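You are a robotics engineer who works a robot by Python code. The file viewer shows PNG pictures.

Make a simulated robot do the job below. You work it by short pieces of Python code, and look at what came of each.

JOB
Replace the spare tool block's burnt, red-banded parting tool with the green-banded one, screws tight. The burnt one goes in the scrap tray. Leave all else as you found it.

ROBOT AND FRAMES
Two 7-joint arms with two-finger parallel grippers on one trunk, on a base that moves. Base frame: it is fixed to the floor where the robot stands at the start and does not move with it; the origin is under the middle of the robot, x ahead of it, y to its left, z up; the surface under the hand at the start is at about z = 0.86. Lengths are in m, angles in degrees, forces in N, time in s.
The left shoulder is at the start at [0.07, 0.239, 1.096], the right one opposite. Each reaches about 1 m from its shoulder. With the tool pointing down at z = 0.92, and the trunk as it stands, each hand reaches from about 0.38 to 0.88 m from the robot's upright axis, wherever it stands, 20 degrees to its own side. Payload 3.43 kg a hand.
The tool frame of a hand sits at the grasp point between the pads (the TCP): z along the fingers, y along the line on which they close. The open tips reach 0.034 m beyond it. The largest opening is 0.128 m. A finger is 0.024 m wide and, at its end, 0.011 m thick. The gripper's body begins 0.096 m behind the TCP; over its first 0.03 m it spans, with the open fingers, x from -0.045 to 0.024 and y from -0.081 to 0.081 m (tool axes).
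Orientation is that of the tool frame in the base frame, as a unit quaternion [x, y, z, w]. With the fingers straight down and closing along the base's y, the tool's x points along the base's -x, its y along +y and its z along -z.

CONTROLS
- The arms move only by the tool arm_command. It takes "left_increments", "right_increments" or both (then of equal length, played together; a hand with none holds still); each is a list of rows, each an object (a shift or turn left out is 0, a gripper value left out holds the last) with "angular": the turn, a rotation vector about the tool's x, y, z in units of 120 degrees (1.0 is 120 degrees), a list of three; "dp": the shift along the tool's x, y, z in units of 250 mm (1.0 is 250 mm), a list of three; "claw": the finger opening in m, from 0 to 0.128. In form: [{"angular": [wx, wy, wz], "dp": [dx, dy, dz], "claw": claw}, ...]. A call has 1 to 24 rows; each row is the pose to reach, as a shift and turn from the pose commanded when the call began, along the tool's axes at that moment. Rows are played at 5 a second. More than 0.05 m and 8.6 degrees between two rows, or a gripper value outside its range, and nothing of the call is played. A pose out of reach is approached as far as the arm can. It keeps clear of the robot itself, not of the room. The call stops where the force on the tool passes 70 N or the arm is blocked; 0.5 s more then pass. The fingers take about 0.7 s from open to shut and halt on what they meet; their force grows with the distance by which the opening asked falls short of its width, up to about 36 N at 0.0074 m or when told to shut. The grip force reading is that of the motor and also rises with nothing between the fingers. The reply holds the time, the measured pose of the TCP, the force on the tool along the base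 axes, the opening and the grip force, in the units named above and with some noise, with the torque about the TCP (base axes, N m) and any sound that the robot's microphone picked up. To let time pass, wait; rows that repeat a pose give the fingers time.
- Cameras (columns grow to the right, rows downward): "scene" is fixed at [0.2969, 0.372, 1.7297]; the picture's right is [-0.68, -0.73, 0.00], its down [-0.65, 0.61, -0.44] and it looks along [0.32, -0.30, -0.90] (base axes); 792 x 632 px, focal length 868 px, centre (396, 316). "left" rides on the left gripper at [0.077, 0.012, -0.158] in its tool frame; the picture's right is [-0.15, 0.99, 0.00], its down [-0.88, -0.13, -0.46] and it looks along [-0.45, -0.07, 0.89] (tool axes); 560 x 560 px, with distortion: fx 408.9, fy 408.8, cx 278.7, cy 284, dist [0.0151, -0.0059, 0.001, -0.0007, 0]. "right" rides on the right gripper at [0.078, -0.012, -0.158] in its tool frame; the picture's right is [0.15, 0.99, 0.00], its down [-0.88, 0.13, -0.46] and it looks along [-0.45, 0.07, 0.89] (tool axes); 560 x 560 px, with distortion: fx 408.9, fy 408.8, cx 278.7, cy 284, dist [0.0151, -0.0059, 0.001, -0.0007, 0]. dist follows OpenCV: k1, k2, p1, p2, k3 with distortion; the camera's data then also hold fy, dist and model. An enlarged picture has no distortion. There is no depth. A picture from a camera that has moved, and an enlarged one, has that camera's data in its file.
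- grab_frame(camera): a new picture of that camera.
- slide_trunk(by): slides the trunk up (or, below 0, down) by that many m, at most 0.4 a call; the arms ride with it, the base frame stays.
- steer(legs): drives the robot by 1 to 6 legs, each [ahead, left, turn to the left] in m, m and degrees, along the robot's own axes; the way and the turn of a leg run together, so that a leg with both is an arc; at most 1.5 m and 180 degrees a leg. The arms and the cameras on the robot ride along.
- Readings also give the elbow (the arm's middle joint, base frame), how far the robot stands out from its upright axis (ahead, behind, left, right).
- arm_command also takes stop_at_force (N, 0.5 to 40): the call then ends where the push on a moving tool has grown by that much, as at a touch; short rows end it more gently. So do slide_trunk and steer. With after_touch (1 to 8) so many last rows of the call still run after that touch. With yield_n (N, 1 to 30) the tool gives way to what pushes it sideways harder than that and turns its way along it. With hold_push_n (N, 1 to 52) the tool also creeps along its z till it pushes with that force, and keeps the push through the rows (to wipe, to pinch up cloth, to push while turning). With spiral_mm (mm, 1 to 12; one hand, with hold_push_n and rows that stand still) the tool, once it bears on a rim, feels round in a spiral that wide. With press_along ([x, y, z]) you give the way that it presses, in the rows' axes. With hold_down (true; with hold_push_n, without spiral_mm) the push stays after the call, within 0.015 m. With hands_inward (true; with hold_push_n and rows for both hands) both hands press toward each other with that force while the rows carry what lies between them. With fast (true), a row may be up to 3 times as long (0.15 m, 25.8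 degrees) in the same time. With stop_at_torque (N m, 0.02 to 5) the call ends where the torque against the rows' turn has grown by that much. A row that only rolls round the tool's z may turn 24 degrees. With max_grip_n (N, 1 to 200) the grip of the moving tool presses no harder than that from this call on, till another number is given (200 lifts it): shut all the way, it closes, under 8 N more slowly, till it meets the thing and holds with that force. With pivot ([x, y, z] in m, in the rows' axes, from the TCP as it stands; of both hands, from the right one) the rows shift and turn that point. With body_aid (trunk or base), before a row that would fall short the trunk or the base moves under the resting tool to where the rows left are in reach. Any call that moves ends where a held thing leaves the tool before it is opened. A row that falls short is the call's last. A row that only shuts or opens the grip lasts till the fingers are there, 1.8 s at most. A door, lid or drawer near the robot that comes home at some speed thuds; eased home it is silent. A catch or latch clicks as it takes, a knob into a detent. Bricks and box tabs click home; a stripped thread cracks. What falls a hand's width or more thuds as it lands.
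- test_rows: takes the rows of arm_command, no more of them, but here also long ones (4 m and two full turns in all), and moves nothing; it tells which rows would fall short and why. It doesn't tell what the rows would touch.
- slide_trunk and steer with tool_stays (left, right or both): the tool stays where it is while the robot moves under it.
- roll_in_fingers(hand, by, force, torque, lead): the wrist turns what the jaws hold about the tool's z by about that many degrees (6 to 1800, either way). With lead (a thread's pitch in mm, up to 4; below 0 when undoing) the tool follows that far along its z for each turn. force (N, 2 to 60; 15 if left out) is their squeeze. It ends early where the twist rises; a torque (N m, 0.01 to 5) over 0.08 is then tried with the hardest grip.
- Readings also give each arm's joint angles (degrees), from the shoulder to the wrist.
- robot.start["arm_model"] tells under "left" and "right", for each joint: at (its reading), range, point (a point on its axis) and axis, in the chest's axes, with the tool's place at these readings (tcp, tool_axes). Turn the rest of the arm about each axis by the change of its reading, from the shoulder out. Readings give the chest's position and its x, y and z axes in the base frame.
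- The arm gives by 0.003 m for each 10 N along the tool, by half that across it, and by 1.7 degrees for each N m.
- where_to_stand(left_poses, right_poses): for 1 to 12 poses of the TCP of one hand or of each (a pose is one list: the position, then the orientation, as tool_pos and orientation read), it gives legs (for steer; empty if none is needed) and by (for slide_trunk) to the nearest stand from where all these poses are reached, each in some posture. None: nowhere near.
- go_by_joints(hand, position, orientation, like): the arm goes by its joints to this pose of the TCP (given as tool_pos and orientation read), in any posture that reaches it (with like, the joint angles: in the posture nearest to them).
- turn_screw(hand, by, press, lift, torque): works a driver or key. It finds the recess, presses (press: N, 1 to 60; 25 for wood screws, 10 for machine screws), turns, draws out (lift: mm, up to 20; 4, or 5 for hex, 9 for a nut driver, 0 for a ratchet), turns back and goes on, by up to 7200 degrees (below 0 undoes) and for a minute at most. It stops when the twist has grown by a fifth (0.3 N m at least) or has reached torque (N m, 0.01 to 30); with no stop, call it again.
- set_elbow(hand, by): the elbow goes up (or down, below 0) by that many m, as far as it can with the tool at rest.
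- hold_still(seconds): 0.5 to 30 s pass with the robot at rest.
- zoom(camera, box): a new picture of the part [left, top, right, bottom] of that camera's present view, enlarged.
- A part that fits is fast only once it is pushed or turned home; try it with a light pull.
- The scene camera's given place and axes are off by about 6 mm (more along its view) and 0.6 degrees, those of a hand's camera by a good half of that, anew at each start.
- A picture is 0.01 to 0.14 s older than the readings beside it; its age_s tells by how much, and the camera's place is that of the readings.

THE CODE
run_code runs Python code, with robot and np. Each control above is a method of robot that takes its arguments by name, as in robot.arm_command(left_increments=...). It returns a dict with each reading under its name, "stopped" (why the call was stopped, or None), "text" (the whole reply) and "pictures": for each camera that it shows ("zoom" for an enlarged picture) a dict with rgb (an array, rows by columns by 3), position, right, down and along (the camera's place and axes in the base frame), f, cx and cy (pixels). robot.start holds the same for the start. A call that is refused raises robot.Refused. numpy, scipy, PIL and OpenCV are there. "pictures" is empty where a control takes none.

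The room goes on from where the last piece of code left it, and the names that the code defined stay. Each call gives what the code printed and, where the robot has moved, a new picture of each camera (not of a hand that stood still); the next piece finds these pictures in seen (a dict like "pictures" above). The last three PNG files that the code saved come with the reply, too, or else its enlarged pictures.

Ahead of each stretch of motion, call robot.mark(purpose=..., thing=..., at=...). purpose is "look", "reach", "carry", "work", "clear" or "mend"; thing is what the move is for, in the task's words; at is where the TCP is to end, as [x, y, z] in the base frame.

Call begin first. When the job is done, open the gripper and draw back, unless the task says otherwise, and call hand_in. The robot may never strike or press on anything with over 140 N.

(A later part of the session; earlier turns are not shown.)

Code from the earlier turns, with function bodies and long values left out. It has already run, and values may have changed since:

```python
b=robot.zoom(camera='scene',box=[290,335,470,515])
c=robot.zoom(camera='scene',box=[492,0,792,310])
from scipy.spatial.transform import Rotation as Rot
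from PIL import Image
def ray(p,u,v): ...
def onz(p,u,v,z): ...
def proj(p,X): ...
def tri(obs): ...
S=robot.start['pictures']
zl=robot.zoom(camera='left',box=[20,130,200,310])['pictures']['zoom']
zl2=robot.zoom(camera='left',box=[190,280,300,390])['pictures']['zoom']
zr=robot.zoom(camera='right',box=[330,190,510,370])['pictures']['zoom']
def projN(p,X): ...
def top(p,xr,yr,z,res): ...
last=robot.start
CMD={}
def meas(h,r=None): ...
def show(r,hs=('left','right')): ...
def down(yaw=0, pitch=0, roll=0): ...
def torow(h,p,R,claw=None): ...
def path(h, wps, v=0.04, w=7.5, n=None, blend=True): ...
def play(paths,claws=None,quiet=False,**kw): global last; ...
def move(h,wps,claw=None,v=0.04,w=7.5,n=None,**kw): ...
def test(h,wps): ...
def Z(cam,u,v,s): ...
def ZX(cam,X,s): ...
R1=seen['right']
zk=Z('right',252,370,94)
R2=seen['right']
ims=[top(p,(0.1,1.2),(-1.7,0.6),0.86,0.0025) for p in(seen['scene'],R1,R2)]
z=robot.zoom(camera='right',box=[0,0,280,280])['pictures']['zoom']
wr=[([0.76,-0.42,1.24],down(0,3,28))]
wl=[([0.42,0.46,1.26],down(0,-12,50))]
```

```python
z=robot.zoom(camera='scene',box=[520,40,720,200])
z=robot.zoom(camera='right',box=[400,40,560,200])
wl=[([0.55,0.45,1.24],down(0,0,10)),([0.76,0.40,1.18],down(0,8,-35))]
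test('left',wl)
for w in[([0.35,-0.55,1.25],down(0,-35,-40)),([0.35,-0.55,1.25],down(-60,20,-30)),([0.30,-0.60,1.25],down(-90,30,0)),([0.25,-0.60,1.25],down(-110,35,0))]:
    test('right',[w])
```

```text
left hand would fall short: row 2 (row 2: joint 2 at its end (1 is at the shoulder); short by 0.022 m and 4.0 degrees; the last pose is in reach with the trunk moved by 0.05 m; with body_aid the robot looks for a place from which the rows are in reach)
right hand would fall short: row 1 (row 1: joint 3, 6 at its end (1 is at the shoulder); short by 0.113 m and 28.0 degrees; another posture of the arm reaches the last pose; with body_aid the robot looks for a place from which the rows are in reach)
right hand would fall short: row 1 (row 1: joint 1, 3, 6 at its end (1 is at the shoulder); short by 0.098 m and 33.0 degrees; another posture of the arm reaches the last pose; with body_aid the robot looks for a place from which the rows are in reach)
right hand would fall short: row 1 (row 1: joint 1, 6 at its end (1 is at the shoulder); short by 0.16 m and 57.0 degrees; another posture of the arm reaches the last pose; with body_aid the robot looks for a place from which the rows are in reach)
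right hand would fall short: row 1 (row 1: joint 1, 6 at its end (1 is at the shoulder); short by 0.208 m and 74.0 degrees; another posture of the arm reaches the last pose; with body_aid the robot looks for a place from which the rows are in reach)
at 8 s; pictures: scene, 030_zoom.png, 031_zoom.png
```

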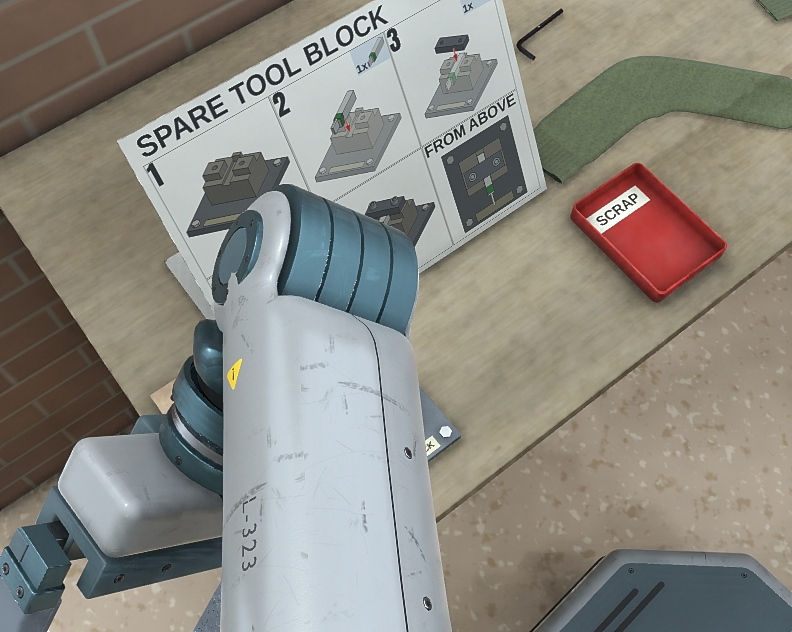

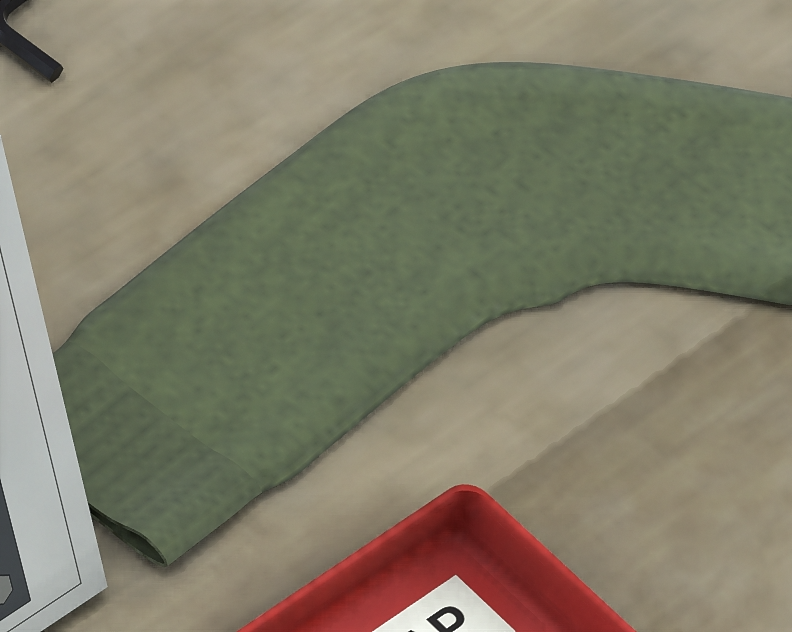

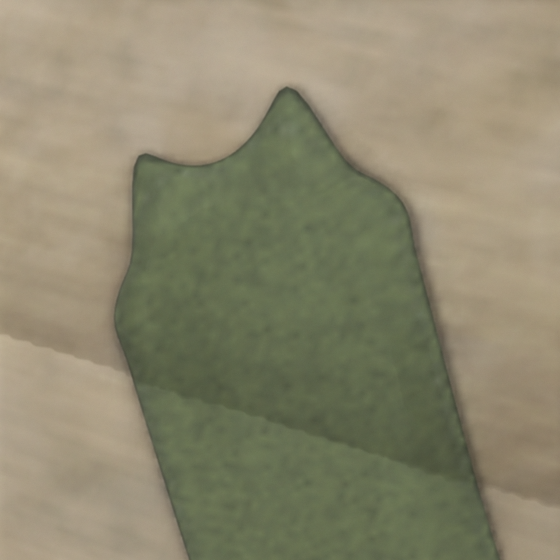

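```python
wl=[([0.55,0.46,1.21],down(0,0,10)),([0.77,0.41,1.13],down(0,8,-30))]
t=test('left',wl)
if 'every row' in t['text']:
    robot.mark(purpose='look',thing='green-banded parting tool',at=wl[-1][0])
    r=move('left',wl)
```

```text
left hand would fall short: row 2 (row 2: joint 1, 2 at its end (1 is at the shoulder); short by 0.006 m and 1.0 degrees; another posture of the arm reaches the last pose; with body_aid the robot looks for a place from which the rows are in reach)
at 8 s; pictures: scene
```

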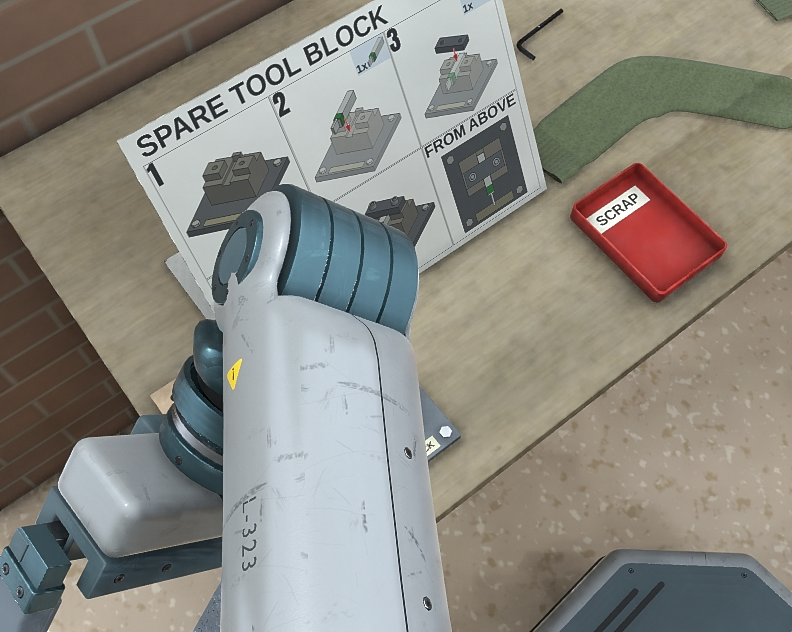

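```python
for e in[([0.76,0.40,1.13],down(0,10,-27)),([0.74,0.39,1.12],down(0,12,-26)),([0.72,0.38,1.12],down(0,14,-24))]:
    wl=[([0.55,0.45,1.21],down(0,0,10)),e]
    t=test('left',wl)
    if 'every row' in t['text']:
        robot.mark(purpose='look',thing='green-banded parting tool',at=wl[-1][0])
        r=move('left',wl);break
```

```text
every row is in reach
t 11.6 stopped: None
left [0.757, 0.4006, 1.1283] z [ 0.155 -0.453 -0.878] y [ 0.08   0.892 -0.446] F [0.0, -0.5, -1.1] T [-0.02, -0.02, -0.01] gap 0.128 gf 0.1 
   q [-57.9, 143.5, 53.5, 41.5, 145.5, -89.2, -1.7] elb [0.3842, 0.4709, 1.2722]
at 12 s; pictures: scene, left
```

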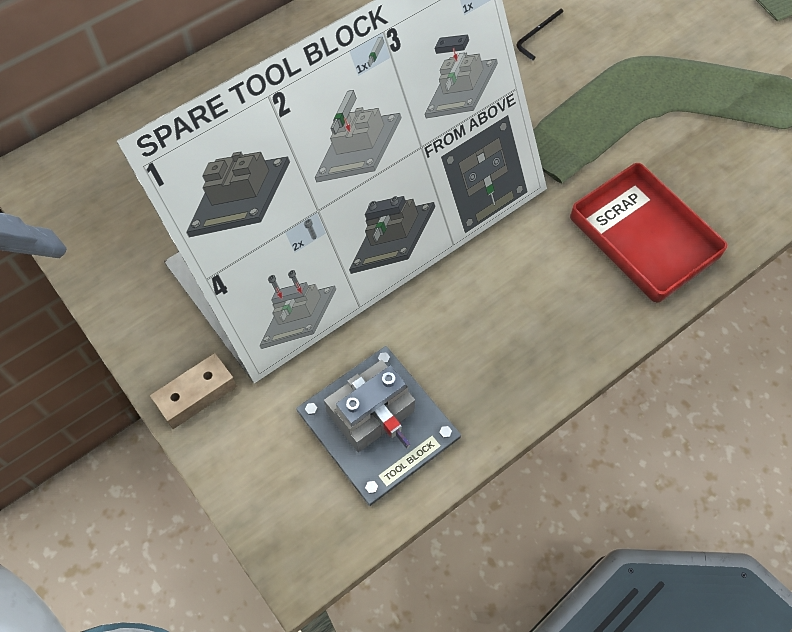

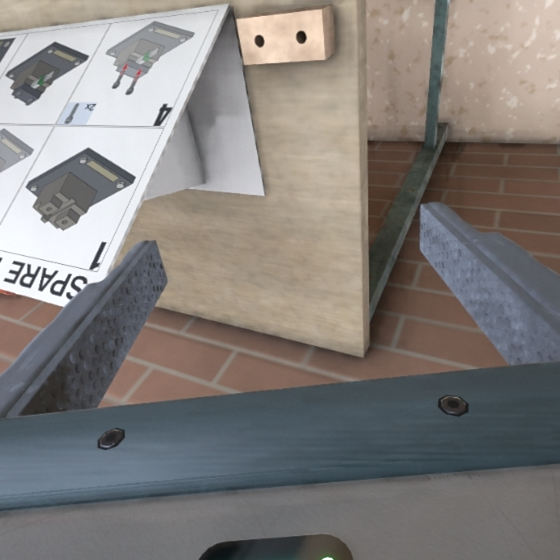

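```python
L2=seen['left'];SC=seen['scene']
ims=[top(p,(0.2,1.2),(-1.2,0.6),0.86,0.0025) for p in(SC,L2)]
Image.fromarray(np.vstack(ims)).save('top.png')
z=robot.zoom(camera='left',box=[0,120,240,360])['pictures']['zoom']
Image.fromarray(z['rgb']).save('z1.png')
```

```text
at 12 s; pictures: top.png, z1.png
```

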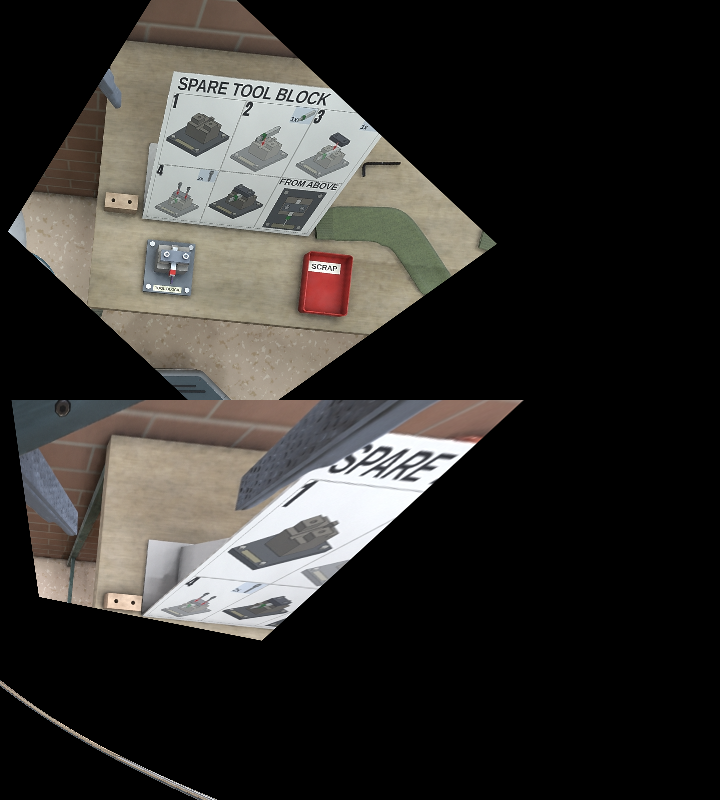

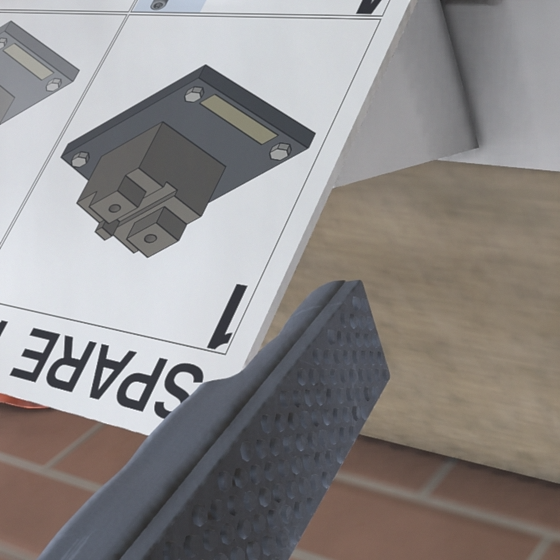

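```python
AM=robot.start['arm_model']
def fk(h,q,r=None,pts=False):
    r=r or last; m=AM[h]
    R=np.eye(3);t=np.zeros(3);P=[]
    for i in range(7):
        a=np.array(m['axis'][i]);a=a/np.linalg.norm(a);p=np.array(m['point'][i])
        P.append(R@p+t)
        Ri=Rot.from_rotvec(a*np.radians(q[i]-m['at'][i])).as_matrix()
        t=t+R@(p-Ri@p);R=R@Ri
    C=np.array(r['chest axes']).T;c=np.array(r['chest position'])
    pos=C@(R@np.array(m['tcp'])+t)+c; Rt=Rot.from_matrix(C@R@np.array(m['tool_axes']).T)
    if pts: return pos,Rt,[C@x+c for x in P]
    return pos,Rt
for h in('left','right'):
    p,R=fk(h,last[h+'_joint angles']);print(p,last[h+'_tool_pos'],np.degrees((R.inv()*meas(h)[1]).magnitude()))
from scipy.optimize import least_squares
def ik(h,p,R,q0,wq=0.0005,r=None):
    lo,hi=np.array(AM[h]['range']).T
    def f(q):
        pp,RR=fk(h,q,r); return np.r_[(pp-p)*100,(R.inv()*RR).as_rotvec()*30,(q-q0)*wq]
    s=least_squares(f,np.clip(q0,lo+2.1,hi-2.1),bounds=(lo+2,hi-2)); return s.x,np.linalg.norm(s.fun[:6])
CAM={'right':(np.array([0.078,-0.012,-0.158]),np.array([-0.45,0.07,0.89])),'left':(np.array([0.077,0.012,-0.158]),np.array([-0.45,-0.07,0.89]))}
q0=np.array(last['right_joint angles'])
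lo,hi=np.array(AM['right']['range']).T
for dd in([-0.25,-0.75,-0.6],[-0.6,-0.55,-0.55],[-0.85,-0.1,-0.5]):
    dd=np.array(dd)/np.linalg.norm(dd)
    def f(q):
        p,R=fk('right',q); return np.r_[(R.apply([-0.3,0.05,0.95])-dd)*10,(p-[0.3,-0.65,1.3])*np.array([3,3,6]),(q-q0)*0.005]
    s=least_squares(f,np.clip(q0,lo+4,hi-4),bounds=(lo+3,hi-3)); p,R,P=fk('right',s.x,pts=True)
    print(s.x.round(),p,R.as_quat(),R.apply([-0.3,0.05,0.95]),'elbow',P[3]); test('right',[(p,R)])
```

```text
[0.7522 0.3983 1.1323] [0.757, 0.4006, 1.1283] 0.3499938699074058
[ 0.5135 -0.5024  1.2706] [0.5191, -0.5, 1.2689] 0.1579895480263873
[ 158.   53. -144.   52. -105.  112.  -88.] [ 0.441  -0.8057  1.3051] [ 0.835   0.4601 -0.2105  0.2163] [-0.2482 -0.7545 -0.6034] elbow [ 0.197  -0.5741  1.3374]
every row is in reach
[ 137.   43. -144.    5. -111.  112.  -99.] [ 0.3722 -0.8566  1.3094] [ 0.91    0.254  -0.2885  0.1552] [-0.6077 -0.5605 -0.5581] elbow [ 0.3116 -0.522   1.3148]
right hand would fall short: row 1 (row 1: joint 3, 6 at its end (1 is at the shoulder); short by 0.265 m and 95.0 degrees; another posture of the arm reaches the last pose; with body_aid the robot looks for a place from which the rows are in reach)
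[ 104.   19.   34.   83.   38.  112. -144.] [ 0.2333 -0.6068  1.3096] [ 0.9322  0.0335 -0.3603  0.0062] [-0.8559 -0.1013 -0.5022] elbow [ 0.451  -0.3982  1.2183]
right hand would fall short: row 1 (row 1: joint 3, 6 at its end (1 is at the shoulder); short by 0.251 m and 132.0 degrees; another posture of the arm reaches the last pose; with body_aid the robot looks for a place from which the rows are in reach)
at 12 s; pictures: scene
```

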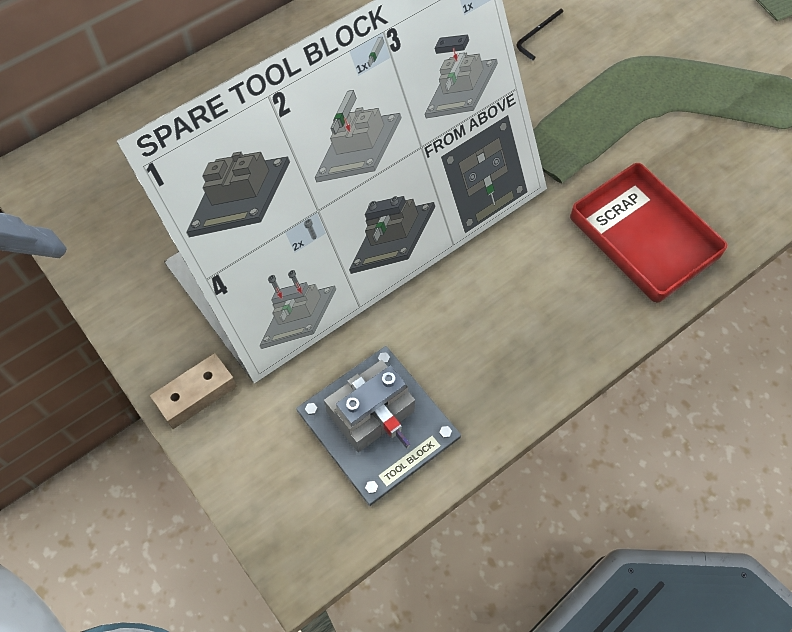

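```python
w=[([0.441,-0.8057,1.3051],Rot.from_quat([0.835,0.4601,-0.2105,0.2163]))]
robot.mark(purpose='look',thing='green-banded parting tool',at=w[0][0])
r=move('right',w)
```

```text
t 15.4 stopped: None
right [0.4398, -0.8052, 1.3045] z [-0.151 -0.554 -0.819] y [ 0.86  -0.482  0.167] F [0.1, 0.2, -0.3] T [0.01, -0.03, -0.01] gap 0.1277 gf 0.1 
   q [155.8, 55.7, -135.5, 52.2, -111.7, 115.3, -89.7] elb [0.1981, -0.5806, 1.3236]
at 15 s; pictures: scene, right
```

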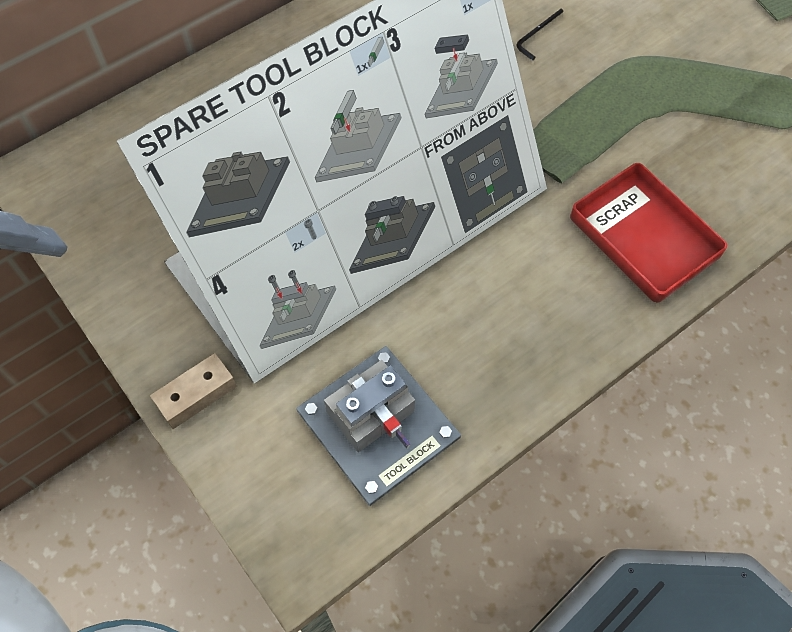

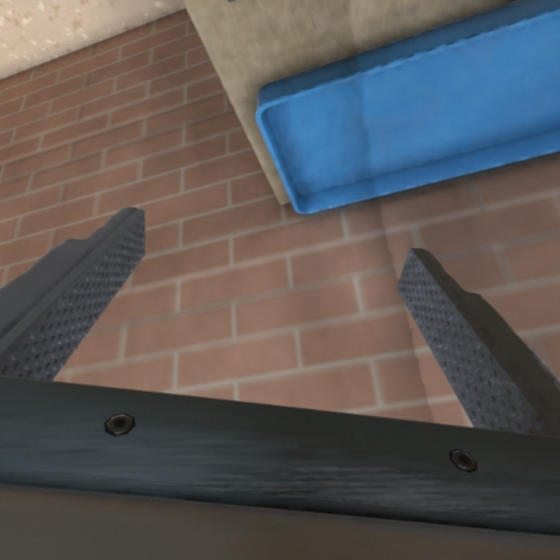

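```python
R3=seen['right']
ims=[top(p,(0.0,1.2),(-1.5,0.6),0.86,0.0025) for p in(SC,R1,R2,R3)]
m=ims[0].copy()
for i in ims[1:]:
    k=m.sum(2)==0; m[k]=i[k]
Image.fromarray(np.vstack([m,ims[3]])).save('top.png')
z=robot.zoom(camera='right',box=[180,0,290,110])['pictures']['zoom']
Image.fromarray(z['rgb']).save('z1.png')
print(onz(R3,232,0,0.86),onz(R3,0,78,0),onz(R3,185,8,0))
```

```text
[ 0.3797 -0.909   0.86  ] [-0.6548 -1.1972  0.    ] [ 0.0528 -1.2684  0.    ]
at 15 s; pictures: top.png, z1.png
```

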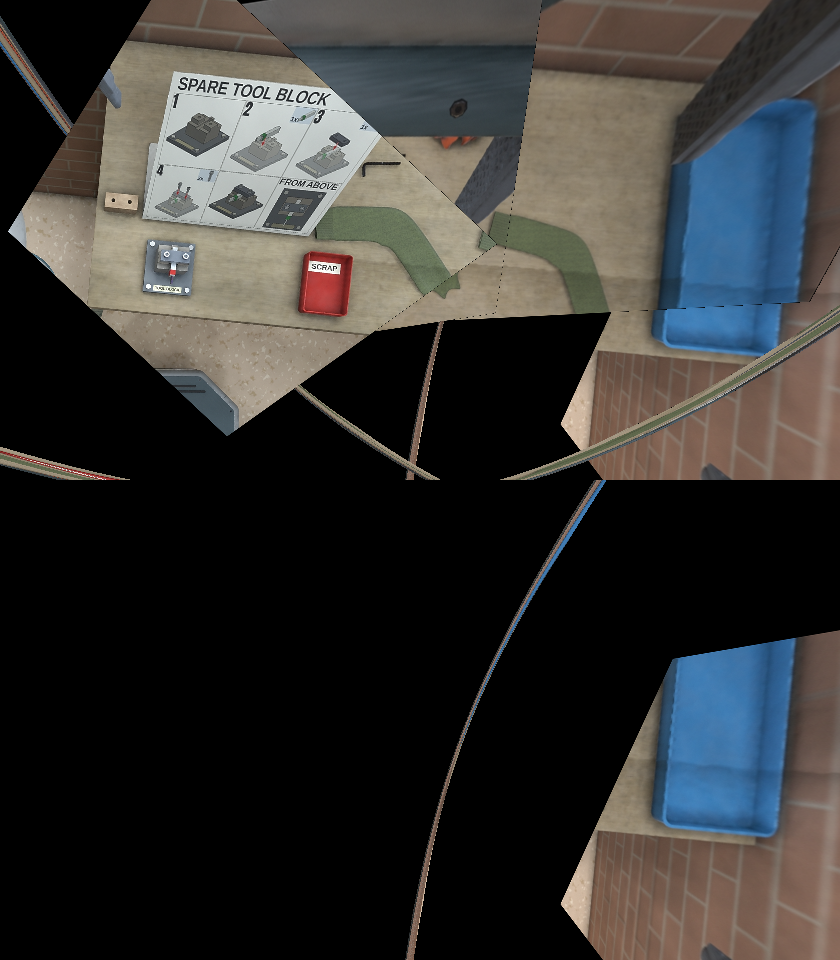

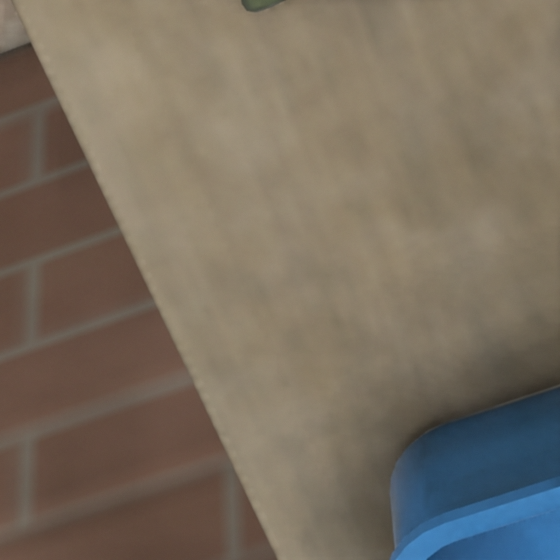

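```python
for e in[([0.78,-0.36,1.08],down(0,6,20)),([0.78,-0.36,1.08],down(-20,12,16)),([0.76,-0.35,1.08],down(-10,10,12))]:
    w=[([0.60,-0.60,1.22],down(-50,15,-10)),e]
    t=test('right',w)
    if 'every row' in t['text']:
        robot.mark(purpose='look',thing='green-banded parting tool and hex key',at=w[-1][0])
        r=move('right',w);break
```

```text
every row is in reach
t 19.8 stopped: None
right [0.7794, -0.3619, 1.0784] z [ 0.103  0.343 -0.934] y [-0.038  0.939  0.341] F [-0.1, -0.1, -0.2] T [0.03, 0.02, 0.02] gap 0.1277 gf 0.1 
   q [111.2, 33.8, -103.6, 41.5, -58.0, 93.0, -171.7] elb [0.4202, -0.4527, 1.2245]
at 20 s; pictures: scene, right
```

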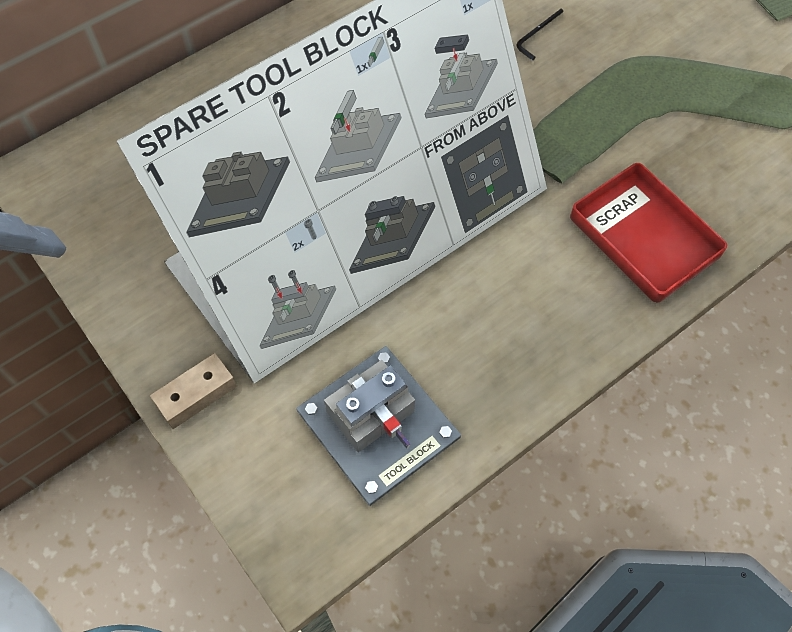

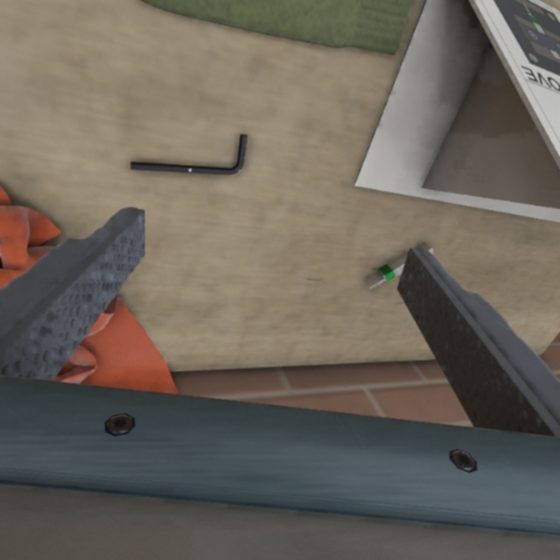

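```python
R4=seen['right']
zg=Z('right',400,268,94)
zk2=Z('right',190,155,140)
zb=Z('scene',375,410,106)
print(onz(R4,370,289,0.866),onz(R4,432,248,0.866))
```

```text
[ 0.9445 -0.1331  0.866 ] [ 0.8859 -0.0638  0.866 ]
at 20 s; pictures: 054_zoom.png, 055_zoom.png, 056_zoom.png
```

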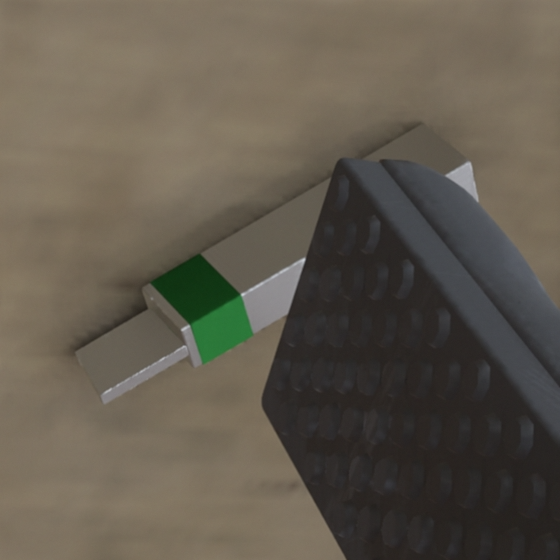

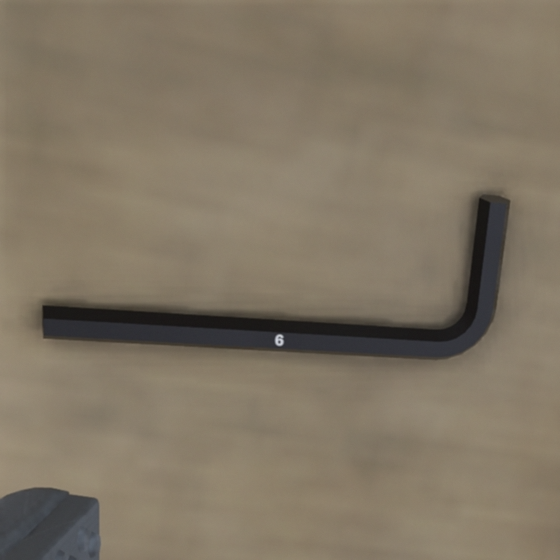

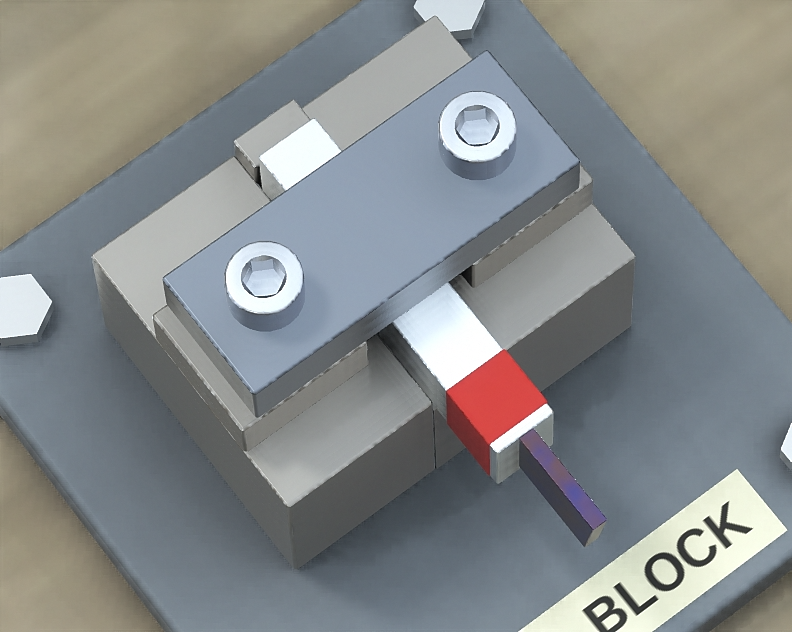

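```python
zc=c['pictures']['zoom']
print('label',tri([(zk,270,324),(zk2,279,341),(zc,275,54)]),tri([(zk,270,324),(zk2,279,341)]))
print('tip',tri([(zk,63,298),(zk2,43,327),(zc,324,21)]),tri([(zk,63,298),(zk2,43,327)]))
print('short',tri([(zk,482,230),(zk2,495,205),(zc,267,119)]),tri([(zk,482,230),(zk2,495,205)]))
print('screwL',tri([(zb,264,278),(zl,264,374)]));print('screwR',tri([(zb,477,126),(zl,117,381)]))
print('boltFL',tri([(z0b:=b['pictures']['zoom'],367,533),(zl,371,112),(zr,482,189)]))
print('boltFR',tri([(z0b,627,339),(zl,72,128),(zr,204,122)]))
print('boltBR',tri([(z0b,410,78),(zr,96,398)]))
for h,p in(('right',R4),('left',L2)):
    P,R=meas(h)
    for sy in(-1,1):
        print(h,[proj(p,P+R.apply([sx*0.012,sy*0.064,0.034])).round(1) for sx in(1,-1)])
f1=Z('right',135,235,94);f2=Z('right',415,270,94);f3=Z('left',150,265,94);f4=Z('left',430,228,94)
Image.fromarray(np.vstack([np.hstack([f1['rgb'],f2['rgb']]),np.hstack([f3['rgb'],f4['rgb']])])).save('f.png')
FP={h:meas(h,robot.grab_frame(camera='scene')) if False else meas(h) for h in('left','right')}
print(robot.grab_frame(camera='left').keys())
```

```text
label (array([ 0.8086, -0.3633,  0.8558]), [np.float64(0.00762620020781558), np.float64(0.0035940682205071015), np.float64(0.011048876926552608)]) (array([ 0.8084, -0.3649,  0.8675]), [np.float64(0.00038850100501931984), np.float64(0.00038850100501920345)])
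tip (array([ 0.8092, -0.4119,  0.8533]), [np.float64(0.008322861282293101), np.float64(0.0042913760070387285), np.float64(0.01242637260496203)]) (array([ 0.8095, -0.4124,  0.8658]), [np.float64(0.0003870140159107596), np.float64(0.00038701401591076585)])
short (array([ 0.775 , -0.3186,  0.8545]), [np.float64(0.008002036865557454), np.float64(0.0036320322831866463), np.float64(0.011403912546217074)]) (array([ 0.776 , -0.321 ,  0.8661]), [np.float64(0.0004155789337088075), np.float64(0.00041557893370876845)])
screwL (array([0.546 , 0.1997, 0.932 ]), [np.float64(0.0033565402558075573), np.float64(0.0033565402558077407)])
screwR (array([0.5417, 0.1559, 0.9322]), [np.float64(0.0033717375419058293), np.float64(0.0033717375419059672)])
boltFL (array([0.4891, 0.2307, 0.8684]), [np.float64(0.006167339479369868), np.float64(0.0006223814762086572), np.float64(0.005669864948315126)])
boltFR (array([0.4803, 0.1337, 0.8662]), [np.float64(0.006544671691808123), np.float64(0.0006589581409164971), np.float64(0.005904587960909745)])
boltBR (array([0.5847, 0.1232, 0.8711]), [np.float64(0.006998977435190536), np.float64(0.006998977435190341)])
right [array([151.5, 208.1]), array([151.2, 253.8])]
right [array([409.1, 244.3]), array([396. , 286.3])]
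left [array([151.8, 246. ]), array([164.8, 287.8])]
left [array([408.3, 209.7]), array([408.5, 255. ])]
dict_keys(['stopped', 'text', 'taken', 'pictures'])
at 20 s; pictures: f.png
```

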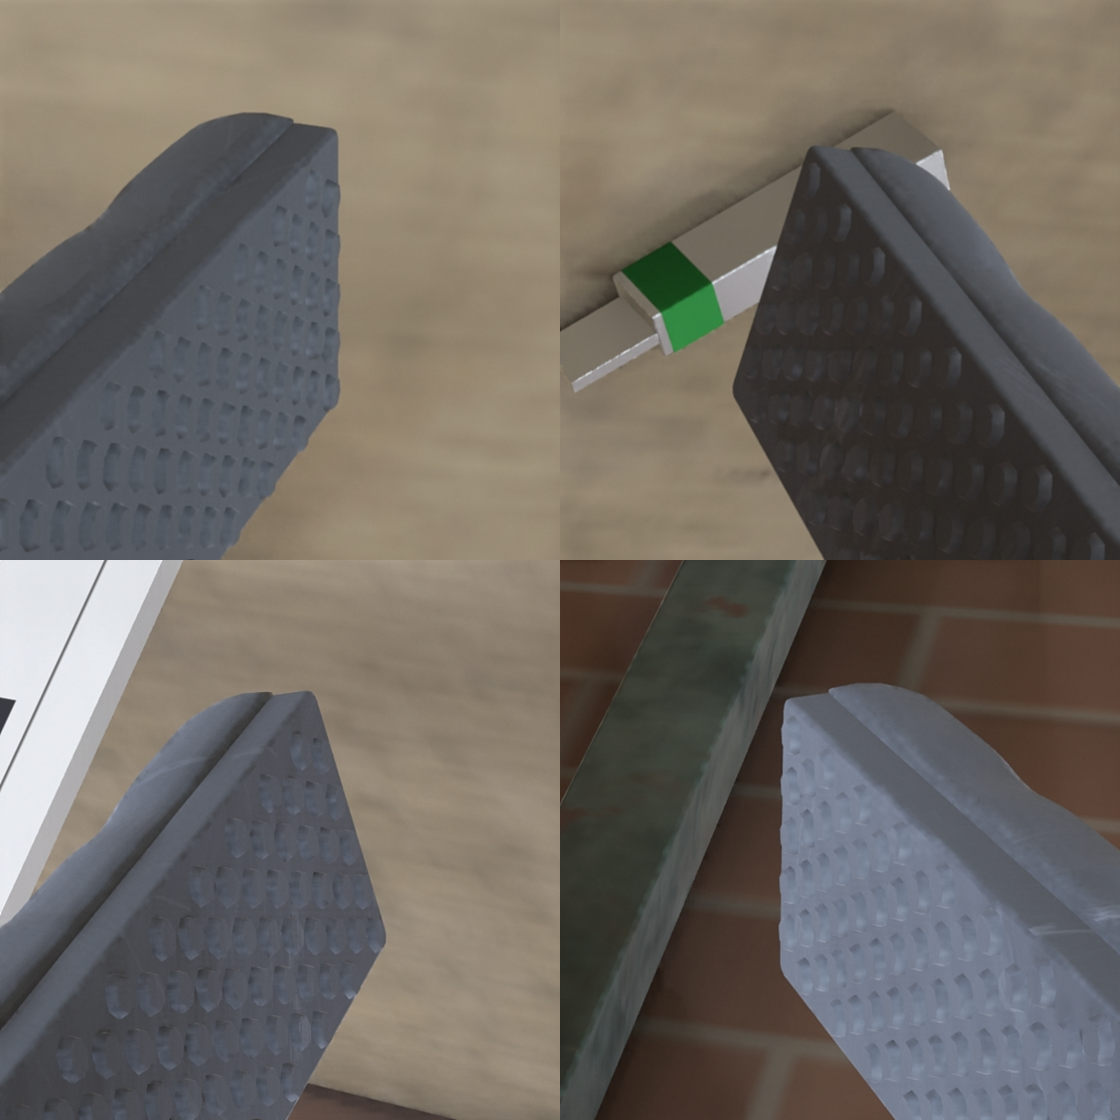

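```python
CAL={c:np.zeros(6) for c in('scene','left','right')}
def cal(p,c,v=None):
    v=CAL[c] if v is None else v
    A=np.array([p['right'],p['down'],p['along']]).T
    B=A@Rot.from_rotvec(v[3:]).as_matrix()
    q=dict(p);q['position']=np.array(p['position'])+A@v[:3];q['right'],q['down'],q['along']=B.T
    return q
OBS={}
def ob(n,c,p,u,v,s=0.0004): OBS.setdefault(n,[]).append((c,p,u,v,s))
for n,l in dict(klabel=[('right',zk,270,324),('right',zk2,279,341),('scene',zc,275,54)],
  screwL=[('scene',zb,264,278),('left',zl,264,374)],screwR=[('scene',zb,477,126),('left',zl,117,381)],
  boltFL=[('scene',z0b,367,533),('left',zl,371,112),('right',zr,482,189)],
  boltFR=[('scene',z0b,627,339),('left',zl,72,128),('right',zr,204,122)],
  boltBR=[('scene',z0b,410,78),('right',zr,96,398)]).items():
    for o in l: ob(n,*o)
for n,l in dict(holeL=[('scene',SC,175,397),('left',zl2,369,291),('left',L2,301,37)],holeR=[('scene',SC,207.5,376),('left',zl2,195,297),('left',L2,259.5,40.5)],
   toe1=[('right',R1,144,69),('right',R2,481,65)],toe2=[('right',R1,105,90),('right',R2,439,84)],
   footR=[('right',R1,369,392),('right',R4,355,185)],footL=[('scene',SC,166,262),('left',L2,265,195)],
   signTop=[('scene',SC,118,141)],
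   benchFL=[('left',S['left'],287,87)]).items():
    if len(l)>1:
        for o in l: ob(n,*o,s=0.001)
FO=[('right',f1,1,-1,337,128),('right',f1,-1,-1,339,402),('right',f2,1,1,250,145),('right',f2,-1,1,172,392),
    ('left',f3,1,-1,312,130),('left',f3,-1,-1,386,383),('left',f4,1,1,225,138),('left',f4,-1,1,221,408)]
FO=[(c,p,sx,sy,u,v,FP[c],last[c+'_finger_gap']) for c,p,sx,sy,u,v in FO]
PT={}
def ba(verbose=True):
    names=[n for n in OBS if len(OBS[n])>1]
    X0=[tri([(cal(p,c),u,v) for c,p,u,v,s in OBS[n]])[0] for n in names]
    cs=['scene','left','right']
    def res(q,X,u,v):
        return (proj(q,X)-[u,v])*((X-q['position'])@q['along'])/q['f']
    def f(x,rep=False):
        V={c:x[6*i:6*i+6] for i,c in enumerate(cs)};fp=x[18:21];out=[]
        for c in cs:
            k=1 if c=='scene' else 0.55
            out+=list(V[c][:3]/(0.005*k))+list(V[c][3:]/(np.radians(0.5)*k))
        out+=list(fp/0.0005)
        for c,p,sx,sy,u,v,(P,R),g in FO:
            e=res(cal(p,c,V[c]),P+R.apply([sx*(0.012+fp[0]),sy*(g/2+fp[1]),0.034+fp[2]]),u,v);out+=list(e/0.0002)
            if rep: print('finger',c,(e*1000).round(2))
        for i,n in enumerate(names):
            es=[]
            for c,p,u,v,s in OBS[n]:
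                e=res(cal(p,c,V[c]),x[21+3*i:24+3*i],u,v);out+=list(e/s);es.append((c,(e*1000).round(1).tolist()))
            if rep: print(n,x[21+3*i:24+3*i],es)
        return np.array(out)
    s=least_squares(f,np.r_[np.concatenate([CAL[c] for c in cs]),0,0,0,np.ravel(X0)],x_scale=0.001,loss='soft_l1',f_scale=2)
    for i,c in enumerate(cs): CAL[c]=s.x[6*i:6*i+6]; print(c,(CAL[c][:3]*1000).round(2),np.degrees(CAL[c][3:]).round(2))
    for i,n in enumerate(names): PT[n]=s.x[21+3*i:24+3*i]
    print('fp',s.x[18:21]*1000)
    if verbose: f(s.x,True)
ba()
print('tip',tri([(cal(zk,'right'),63,298),(cal(zk2,'right'),43,327),(cal(zc,'scene'),324,21)]))
print('short',tri([(cal(zk,'right'),482,230),(cal(zk2,'right'),497,205),(cal(zc,'scene'),267,119)]))
```

```text
scene [-0.97 -1.67 -0.1 ] [ 0.53 -0.2  -0.24]
left [-2.84  2.56  2.88] [ 0.12 -0.17 -0.38]
right [ 0.51 -0.96  2.81] [ 0.09  0.22 -0.09]
fp [-0.1721  1.0413 -0.1926]
finger right [0.13 0.04]
finger right [-0.1  -0.13]
finger right [ 0.03 -0.05]
finger right [-0.05  0.1 ]
finger left [-0.01  0.21]
finger left [ 0.07 -0.  ]
finger left [-0.07 -0.18]
finger left [-0.    0.02]
klabel [ 0.8096 -0.3618  0.8619] [('right', [-0.1, -0.1]), ('right', [0.1, 0.1]), ('scene', [0.0, 0.0])]
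screwL [0.5522 0.1956 0.9324] [('scene', [0.1, 0.1]), ('left', [0.0, 0.1])]
screwR [0.548  0.1519 0.9331] [('scene', [0.0, 0.1]), ('left', [0.0, 0.1])]
boltFL [0.4913 0.2279 0.8738] [('scene', [-0.1, 0.1]), ('left', [-0.1, -0.1]), ('right', [-0.1, 0.1])]
boltFR [0.4829 0.132  0.8723] [('scene', [-0.0, -0.2]), ('left', [0.1, -0.3]), ('right', [-0.0, 0.1])]
boltBR [0.5884 0.1223 0.8729] [('scene', [-0.0, -0.1]), ('right', [0.1, -0.1])]
holeL [0.6976 0.3165 0.887 ] [('scene', [0.0, 0.4]), ('left', [-0.4, 0.3]), ('left', [0.2, 0.0])]
holeR [0.6937 0.2771 0.8868] [('scene', [0.1, 0.2]), ('left', [-0.1, 0.2]), ('left', [0.1, 0.0])]
toe1 [ 0.4558 -0.5087  0.8549] [('right', [-0.4, 1.2]), ('right', [0.3, -1.0])]
toe2 [ 0.4801 -0.5477  0.8513] [('right', [-0.2, 0.7]), ('right', [0.2, -0.6])]
footR [ 0.8131 -0.1932  0.8594] [('right', [0.2, 0.2]), ('right', [-0.3, -0.2])]
footL [0.8558 0.2218 0.8566] [('scene', [-0.0, -0.1]), ('left', [0.0, -0.1])]
tip (array([ 0.8101, -0.4096,  0.86  ]), [np.float64(0.0006561200942301376), np.float64(0.0006870935135217798), np.float64(0.0011974846429955068)])
short (array([ 0.776 , -0.3176,  0.8611]), [np.float64(0.0005537528252881362), np.float64(0.0003622160116317551), np.float64(0.0008898006770741432)])
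at 20 s; pictures: none, as the robot has not moved
```

```python
KEY0=dict(tip=np.array([0.8098,-0.4096]),bend=np.array([0.8094,-0.3176]))
test('right',[([0.8097,-0.399,0.95],down(-90)),([0.8097,-0.399,0.891],down(-90))])
q,e=ik('right',np.array([0.8097,-0.399,0.891]),down(-90),np.array(last['right_joint angles']));print(q,e)
HO=np.array([0.50,-0.02,1.05])
test('right',[([0.8097,-0.399,0.95],down(-90)),([0.58,-0.35,1.03],down(-50,0,15)),(HO,down(0,0,45))])
test('left',[([0.55,0.38,1.10],down(0,0,-35)),(HO,down(0,0,-45))])
for yaw in(0,-20,-40):
  for rr in(30,45):
    print(yaw,rr,ik('right',HO,down(yaw,0,rr),q),ik('left',HO,down(yaw,0,rr-90),np.array(last['left_joint angles'])))
for yaw in(-150,-90,0,90,150):
    R=down(yaw);p=PT['screwL']+[0,0,0.053]-R.apply([0.045,0,0])
    q0=np.array(robot.start['left_joint angles']);q0[6]=np.clip(q0[6]+yaw,-170,170)
    print(yaw,ik('left',p,R,q0))
```

```text
every row is in reach
[  99.2216   24.0807 -119.0446   31.1163  -64.0578   84.6179  -86.3543] 9.579169979880687e-05
every row is in reach
every row is in reach
0 30 (array([ 110.7867,   35.4437,  -90.5896,  115.8222,  -64.693 ,   63.3809,
       -100.2819]), np.float64(5.6093103031292536e-05)) (array([-56.9791, 141.5478,  59.0216, 121.6925, 162.    , -18.1631,
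        28.6309]), np.float64(0.00010685769888013326))
0 45 (array([ 103.6831,   42.4421,  -87.2334,  119.6072,  -64.5752,   51.5253,
       -105.2058]), np.float64(6.111036961070088e-05)) (array([-56.6394, 145.    ,  66.9756, 118.6205, 132.3073, -33.0411,
        62.972 ]), np.float64(0.00017487942045475488))
-20 30 (array([115.8031,  35.4497, -94.4543, 122.3817, -75.7159,  59.2328,
       -71.686 ]), np.float64(7.8093248115504e-05)) (array([-64.    , 143.8088,  67.899 , 110.2015, 162.    , -41.9142,
        18.5235]), np.float64(1.804032568126416))
-20 45 (array([108.6152,  42.9607, -90.6657, 129.2434, -87.4092,  48.0038,
       -67.7973]), np.float64(9.889504151908424e-05)) (array([-64.    , 145.    ,  73.6934, 109.8739, 145.1633, -49.1489,
        35.3675]), np.float64(1.3543301153521006))
-40 30 (array([117.7689,  32.8825, -94.2532, 127.0057, -86.7937,  63.6964,
       -41.7832]), np.float64(0.00010361772032190584)) (array([-64.    , 145.    ,  69.653 , 105.4498, 162.    , -58.0835,
         8.0244]), np.float64(6.157772017967467))
-40 45 (array([ 105.245 ,   38.6131,  -83.5582,  136.3139, -106.5152,   64.0733,
        -33.3363]), np.float64(0.0001225416088564531)) (array([-64.    , 145.    ,  72.4774, 105.8967, 153.3528, -60.4446,
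        14.0074]), np.float64(5.223536222404357))
-150 (array([-49.6939, 145.    ,  56.9047, 116.8235, 116.7854, -70.4324,
       -82.46  ]), np.float64(7.167911404155688e-05))
-90 (array([-64.    , 145.    ,  74.3461, 109.0184, 109.9465, -83.0468,
       -20.0895]), np.float64(0.09657375742250547))
0 (array([-58.0322, 145.    ,  62.2951, 101.071 , 114.223 , -77.9829,
        57.1415]), np.float64(9.767314374741638e-05))
90 (array([-42.0434, 145.    ,  40.6793, 110.3659, 122.8404, -64.5898,
       140.763 ]), np.float64(2.638839560224328e-05))
150 (array([-30.393 , 145.    ,  21.0591, 113.6256, 144.3935, -51.7496,
       170.    ]), np.float64(9.31286987577879))
at 20 s; pictures: scene
```

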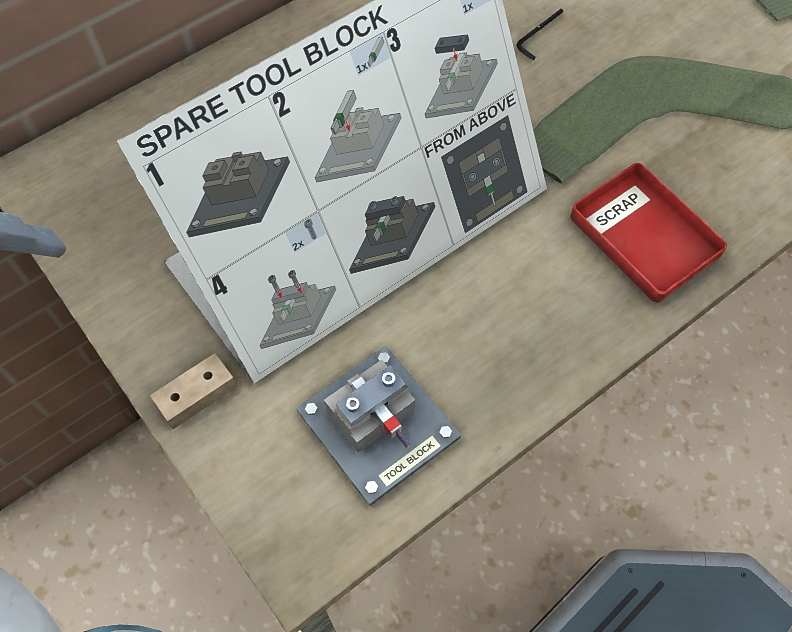

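```python
robot.mark(purpose='reach',thing='hex key',at=[0.8097,-0.399,0.892])
r=move('right',[([0.8097,-0.399,0.925],down(-90))],claw=0.03)
zk3=ZX('right',[0.80,-0.365,0.861],220)
q=cal(zk3,'right')
for X in([0.8098,-0.4096,0.862],[0.776,-0.3176,0.862],PT['klabel']): print(proj(q,X))
```

```text
t 23.8 stopped: None
right [0.8096, -0.4004, 0.9246] z [ 0.004  0.001 -1.   ] y [ 1.    -0.004  0.004] F [-0.2, -0.3, 0.3] T [-0.01, 0.02, 0.0] gap 0.0298 gf 0.0 
   q [101.9, 25.1, -117.5, 32.3, -65.4, 87.1, -85.8] elb [0.4647, -0.396, 1.1639]
[290.1812 490.3661]
[178.8298   2.9482]
[322.5427 274.9589]
at 24 s; pictures: scene, right, 068_zoom.png
```

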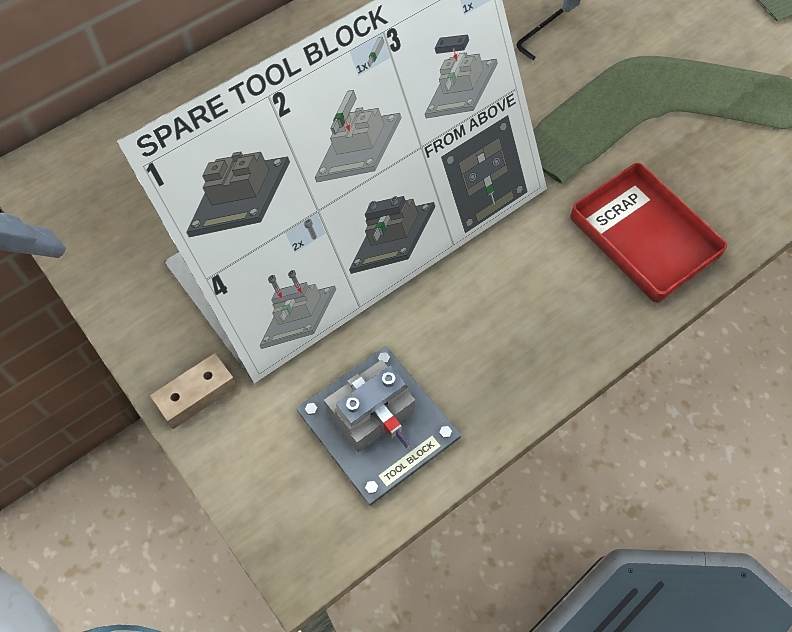

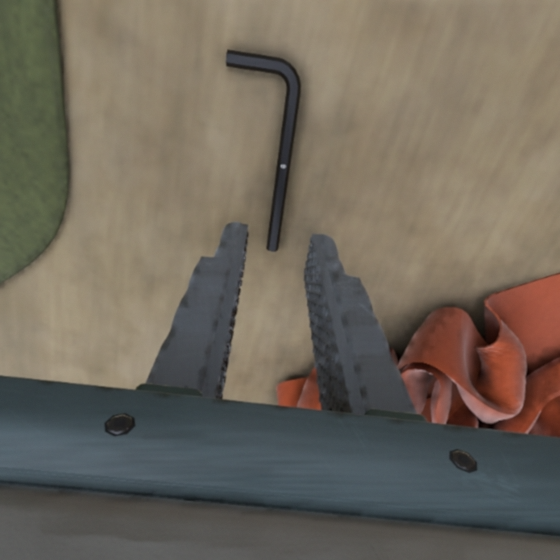

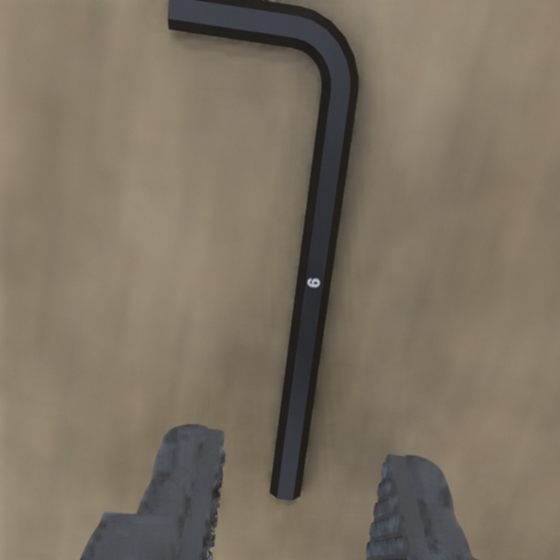

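```python
ob('klabel','right',zk3,313.5,283)
ob('ktip','right',zk3,285,499);ob('ktip','right',zk2,43,327);ob('ktip','right',zk,63,300)
ob('kshort','right',zk3,168,11);ob('kshort','right',zk2,498,204);ob('kshort','right',zk,482,230)
ba()
```

```text
scene [-2.79 -1.17 -1.71] [ 0.6  -0.04 -0.19]
left [-2.53  2.29  1.82] [ 0.03 -0.25 -0.4 ]
right [ 1.15 -0.99  1.62] [ 0.07  0.06 -0.05]
fp [-0.0968  1.4337 -0.0308]
finger right [0.09 0.14]
finger right [-0.1  -0.05]
finger right [-0.03 -0.1 ]
finger right [-0.08  0.08]
finger left [-0.03  0.2 ]
finger left [ 0.07 -0.03]
finger left [-0.04 -0.18]
finger left [0.02 0.04]
klabel [ 0.8082 -0.3629  0.8645] [('right', [-0.1, -0.0]), ('right', [0.2, -0.1]), ('scene', [0.1, 0.0]), ('right', [0.2, 0.0])]
screwL [0.552  0.1952 0.9333] [('scene', [0.1, 0.1]), ('left', [0.0, 0.1])]
screwR [0.5478 0.1514 0.9341] [('scene', [0.0, 0.0]), ('left', [0.0, 0.1])]
boltFL [0.4912 0.2275 0.8744] [('scene', [-0.1, 0.0]), ('left', [-0.1, -0.0]), ('right', [-0.0, 0.0])]
boltFR [0.4826 0.1315 0.8732] [('scene', [-0.1, -0.3]), ('left', [0.1, -0.4]), ('right', [-0.0, 0.1])]
boltBR [0.5882 0.1216 0.8739] [('scene', [-0.0, -0.1]), ('right', [0.1, -0.1])]
holeL [0.6975 0.3161 0.8876] [('scene', [-0.2, 0.8]), ('left', [-0.3, 0.1]), ('left', [-0.2, 0.4])]
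holeR [0.6937 0.2767 0.8875] [('scene', [-0.1, 0.4]), ('left', [-0.1, -0.1]), ('left', [-0.3, 0.3])]
toe1 [ 0.4553 -0.5081  0.8601] [('right', [-0.5, 1.4]), ('right', [0.4, -1.2])]
toe2 [ 0.4793 -0.5468  0.8566] [('right', [-0.3, 0.9]), ('right', [0.2, -0.8])]
footR [ 0.8125 -0.1946  0.8609] [('right', [0.2, 0.2]), ('right', [-0.3, -0.2])]
footL [0.8568 0.2204 0.8557] [('scene', [0.0, 0.1]), ('left', [-0.0, 0.1])]
ktip [ 0.8088 -0.4106  0.8641] [('right', [0.0, -0.2]), ('right', [0.1, -0.1]), ('right', [-0.4, 0.1])]
kshort [ 0.7746 -0.3188  0.8647] [('right', [0.2, 0.2]), ('right', [0.1, -0.3]), ('right', [0.2, 0.1])]
at 24 s; pictures: none, as the robot has not moved
```

```python
KP=np.array([0.8085,-0.3995,0.8935])
r=move('right',[(KP,down(-89.5))],v=0.012,stop_at_force=3)
def grip(h,c,n=1,**kw):
    return play({h:[CMD[h]]*n},{h:c},**kw)
if not r['stopped']:
    r=grip('right',0.0)
    KPICK=meas('right')
```

```text
t 26.0 stopped: stopped in row 4 (right hand): the force on the tool changed by as much as was asked; the commanded pose now lies on the row's line, as far along as the tool got
right [0.8064, -0.3995, 0.8934] z [ 0.003  0.    -1.   ] y [1.    0.006 0.003] F [0.6, 0.4, -0.3] T [0.03, 0.05, 0.04] gap 0.0297 gf 0.1 
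   q [100.3, 26.6, -117.4, 35.9, -66.1, 84.1, -84.4] elb [0.4615, -0.4026, 1.1538]
at 26 s; pictures: scene, right
```

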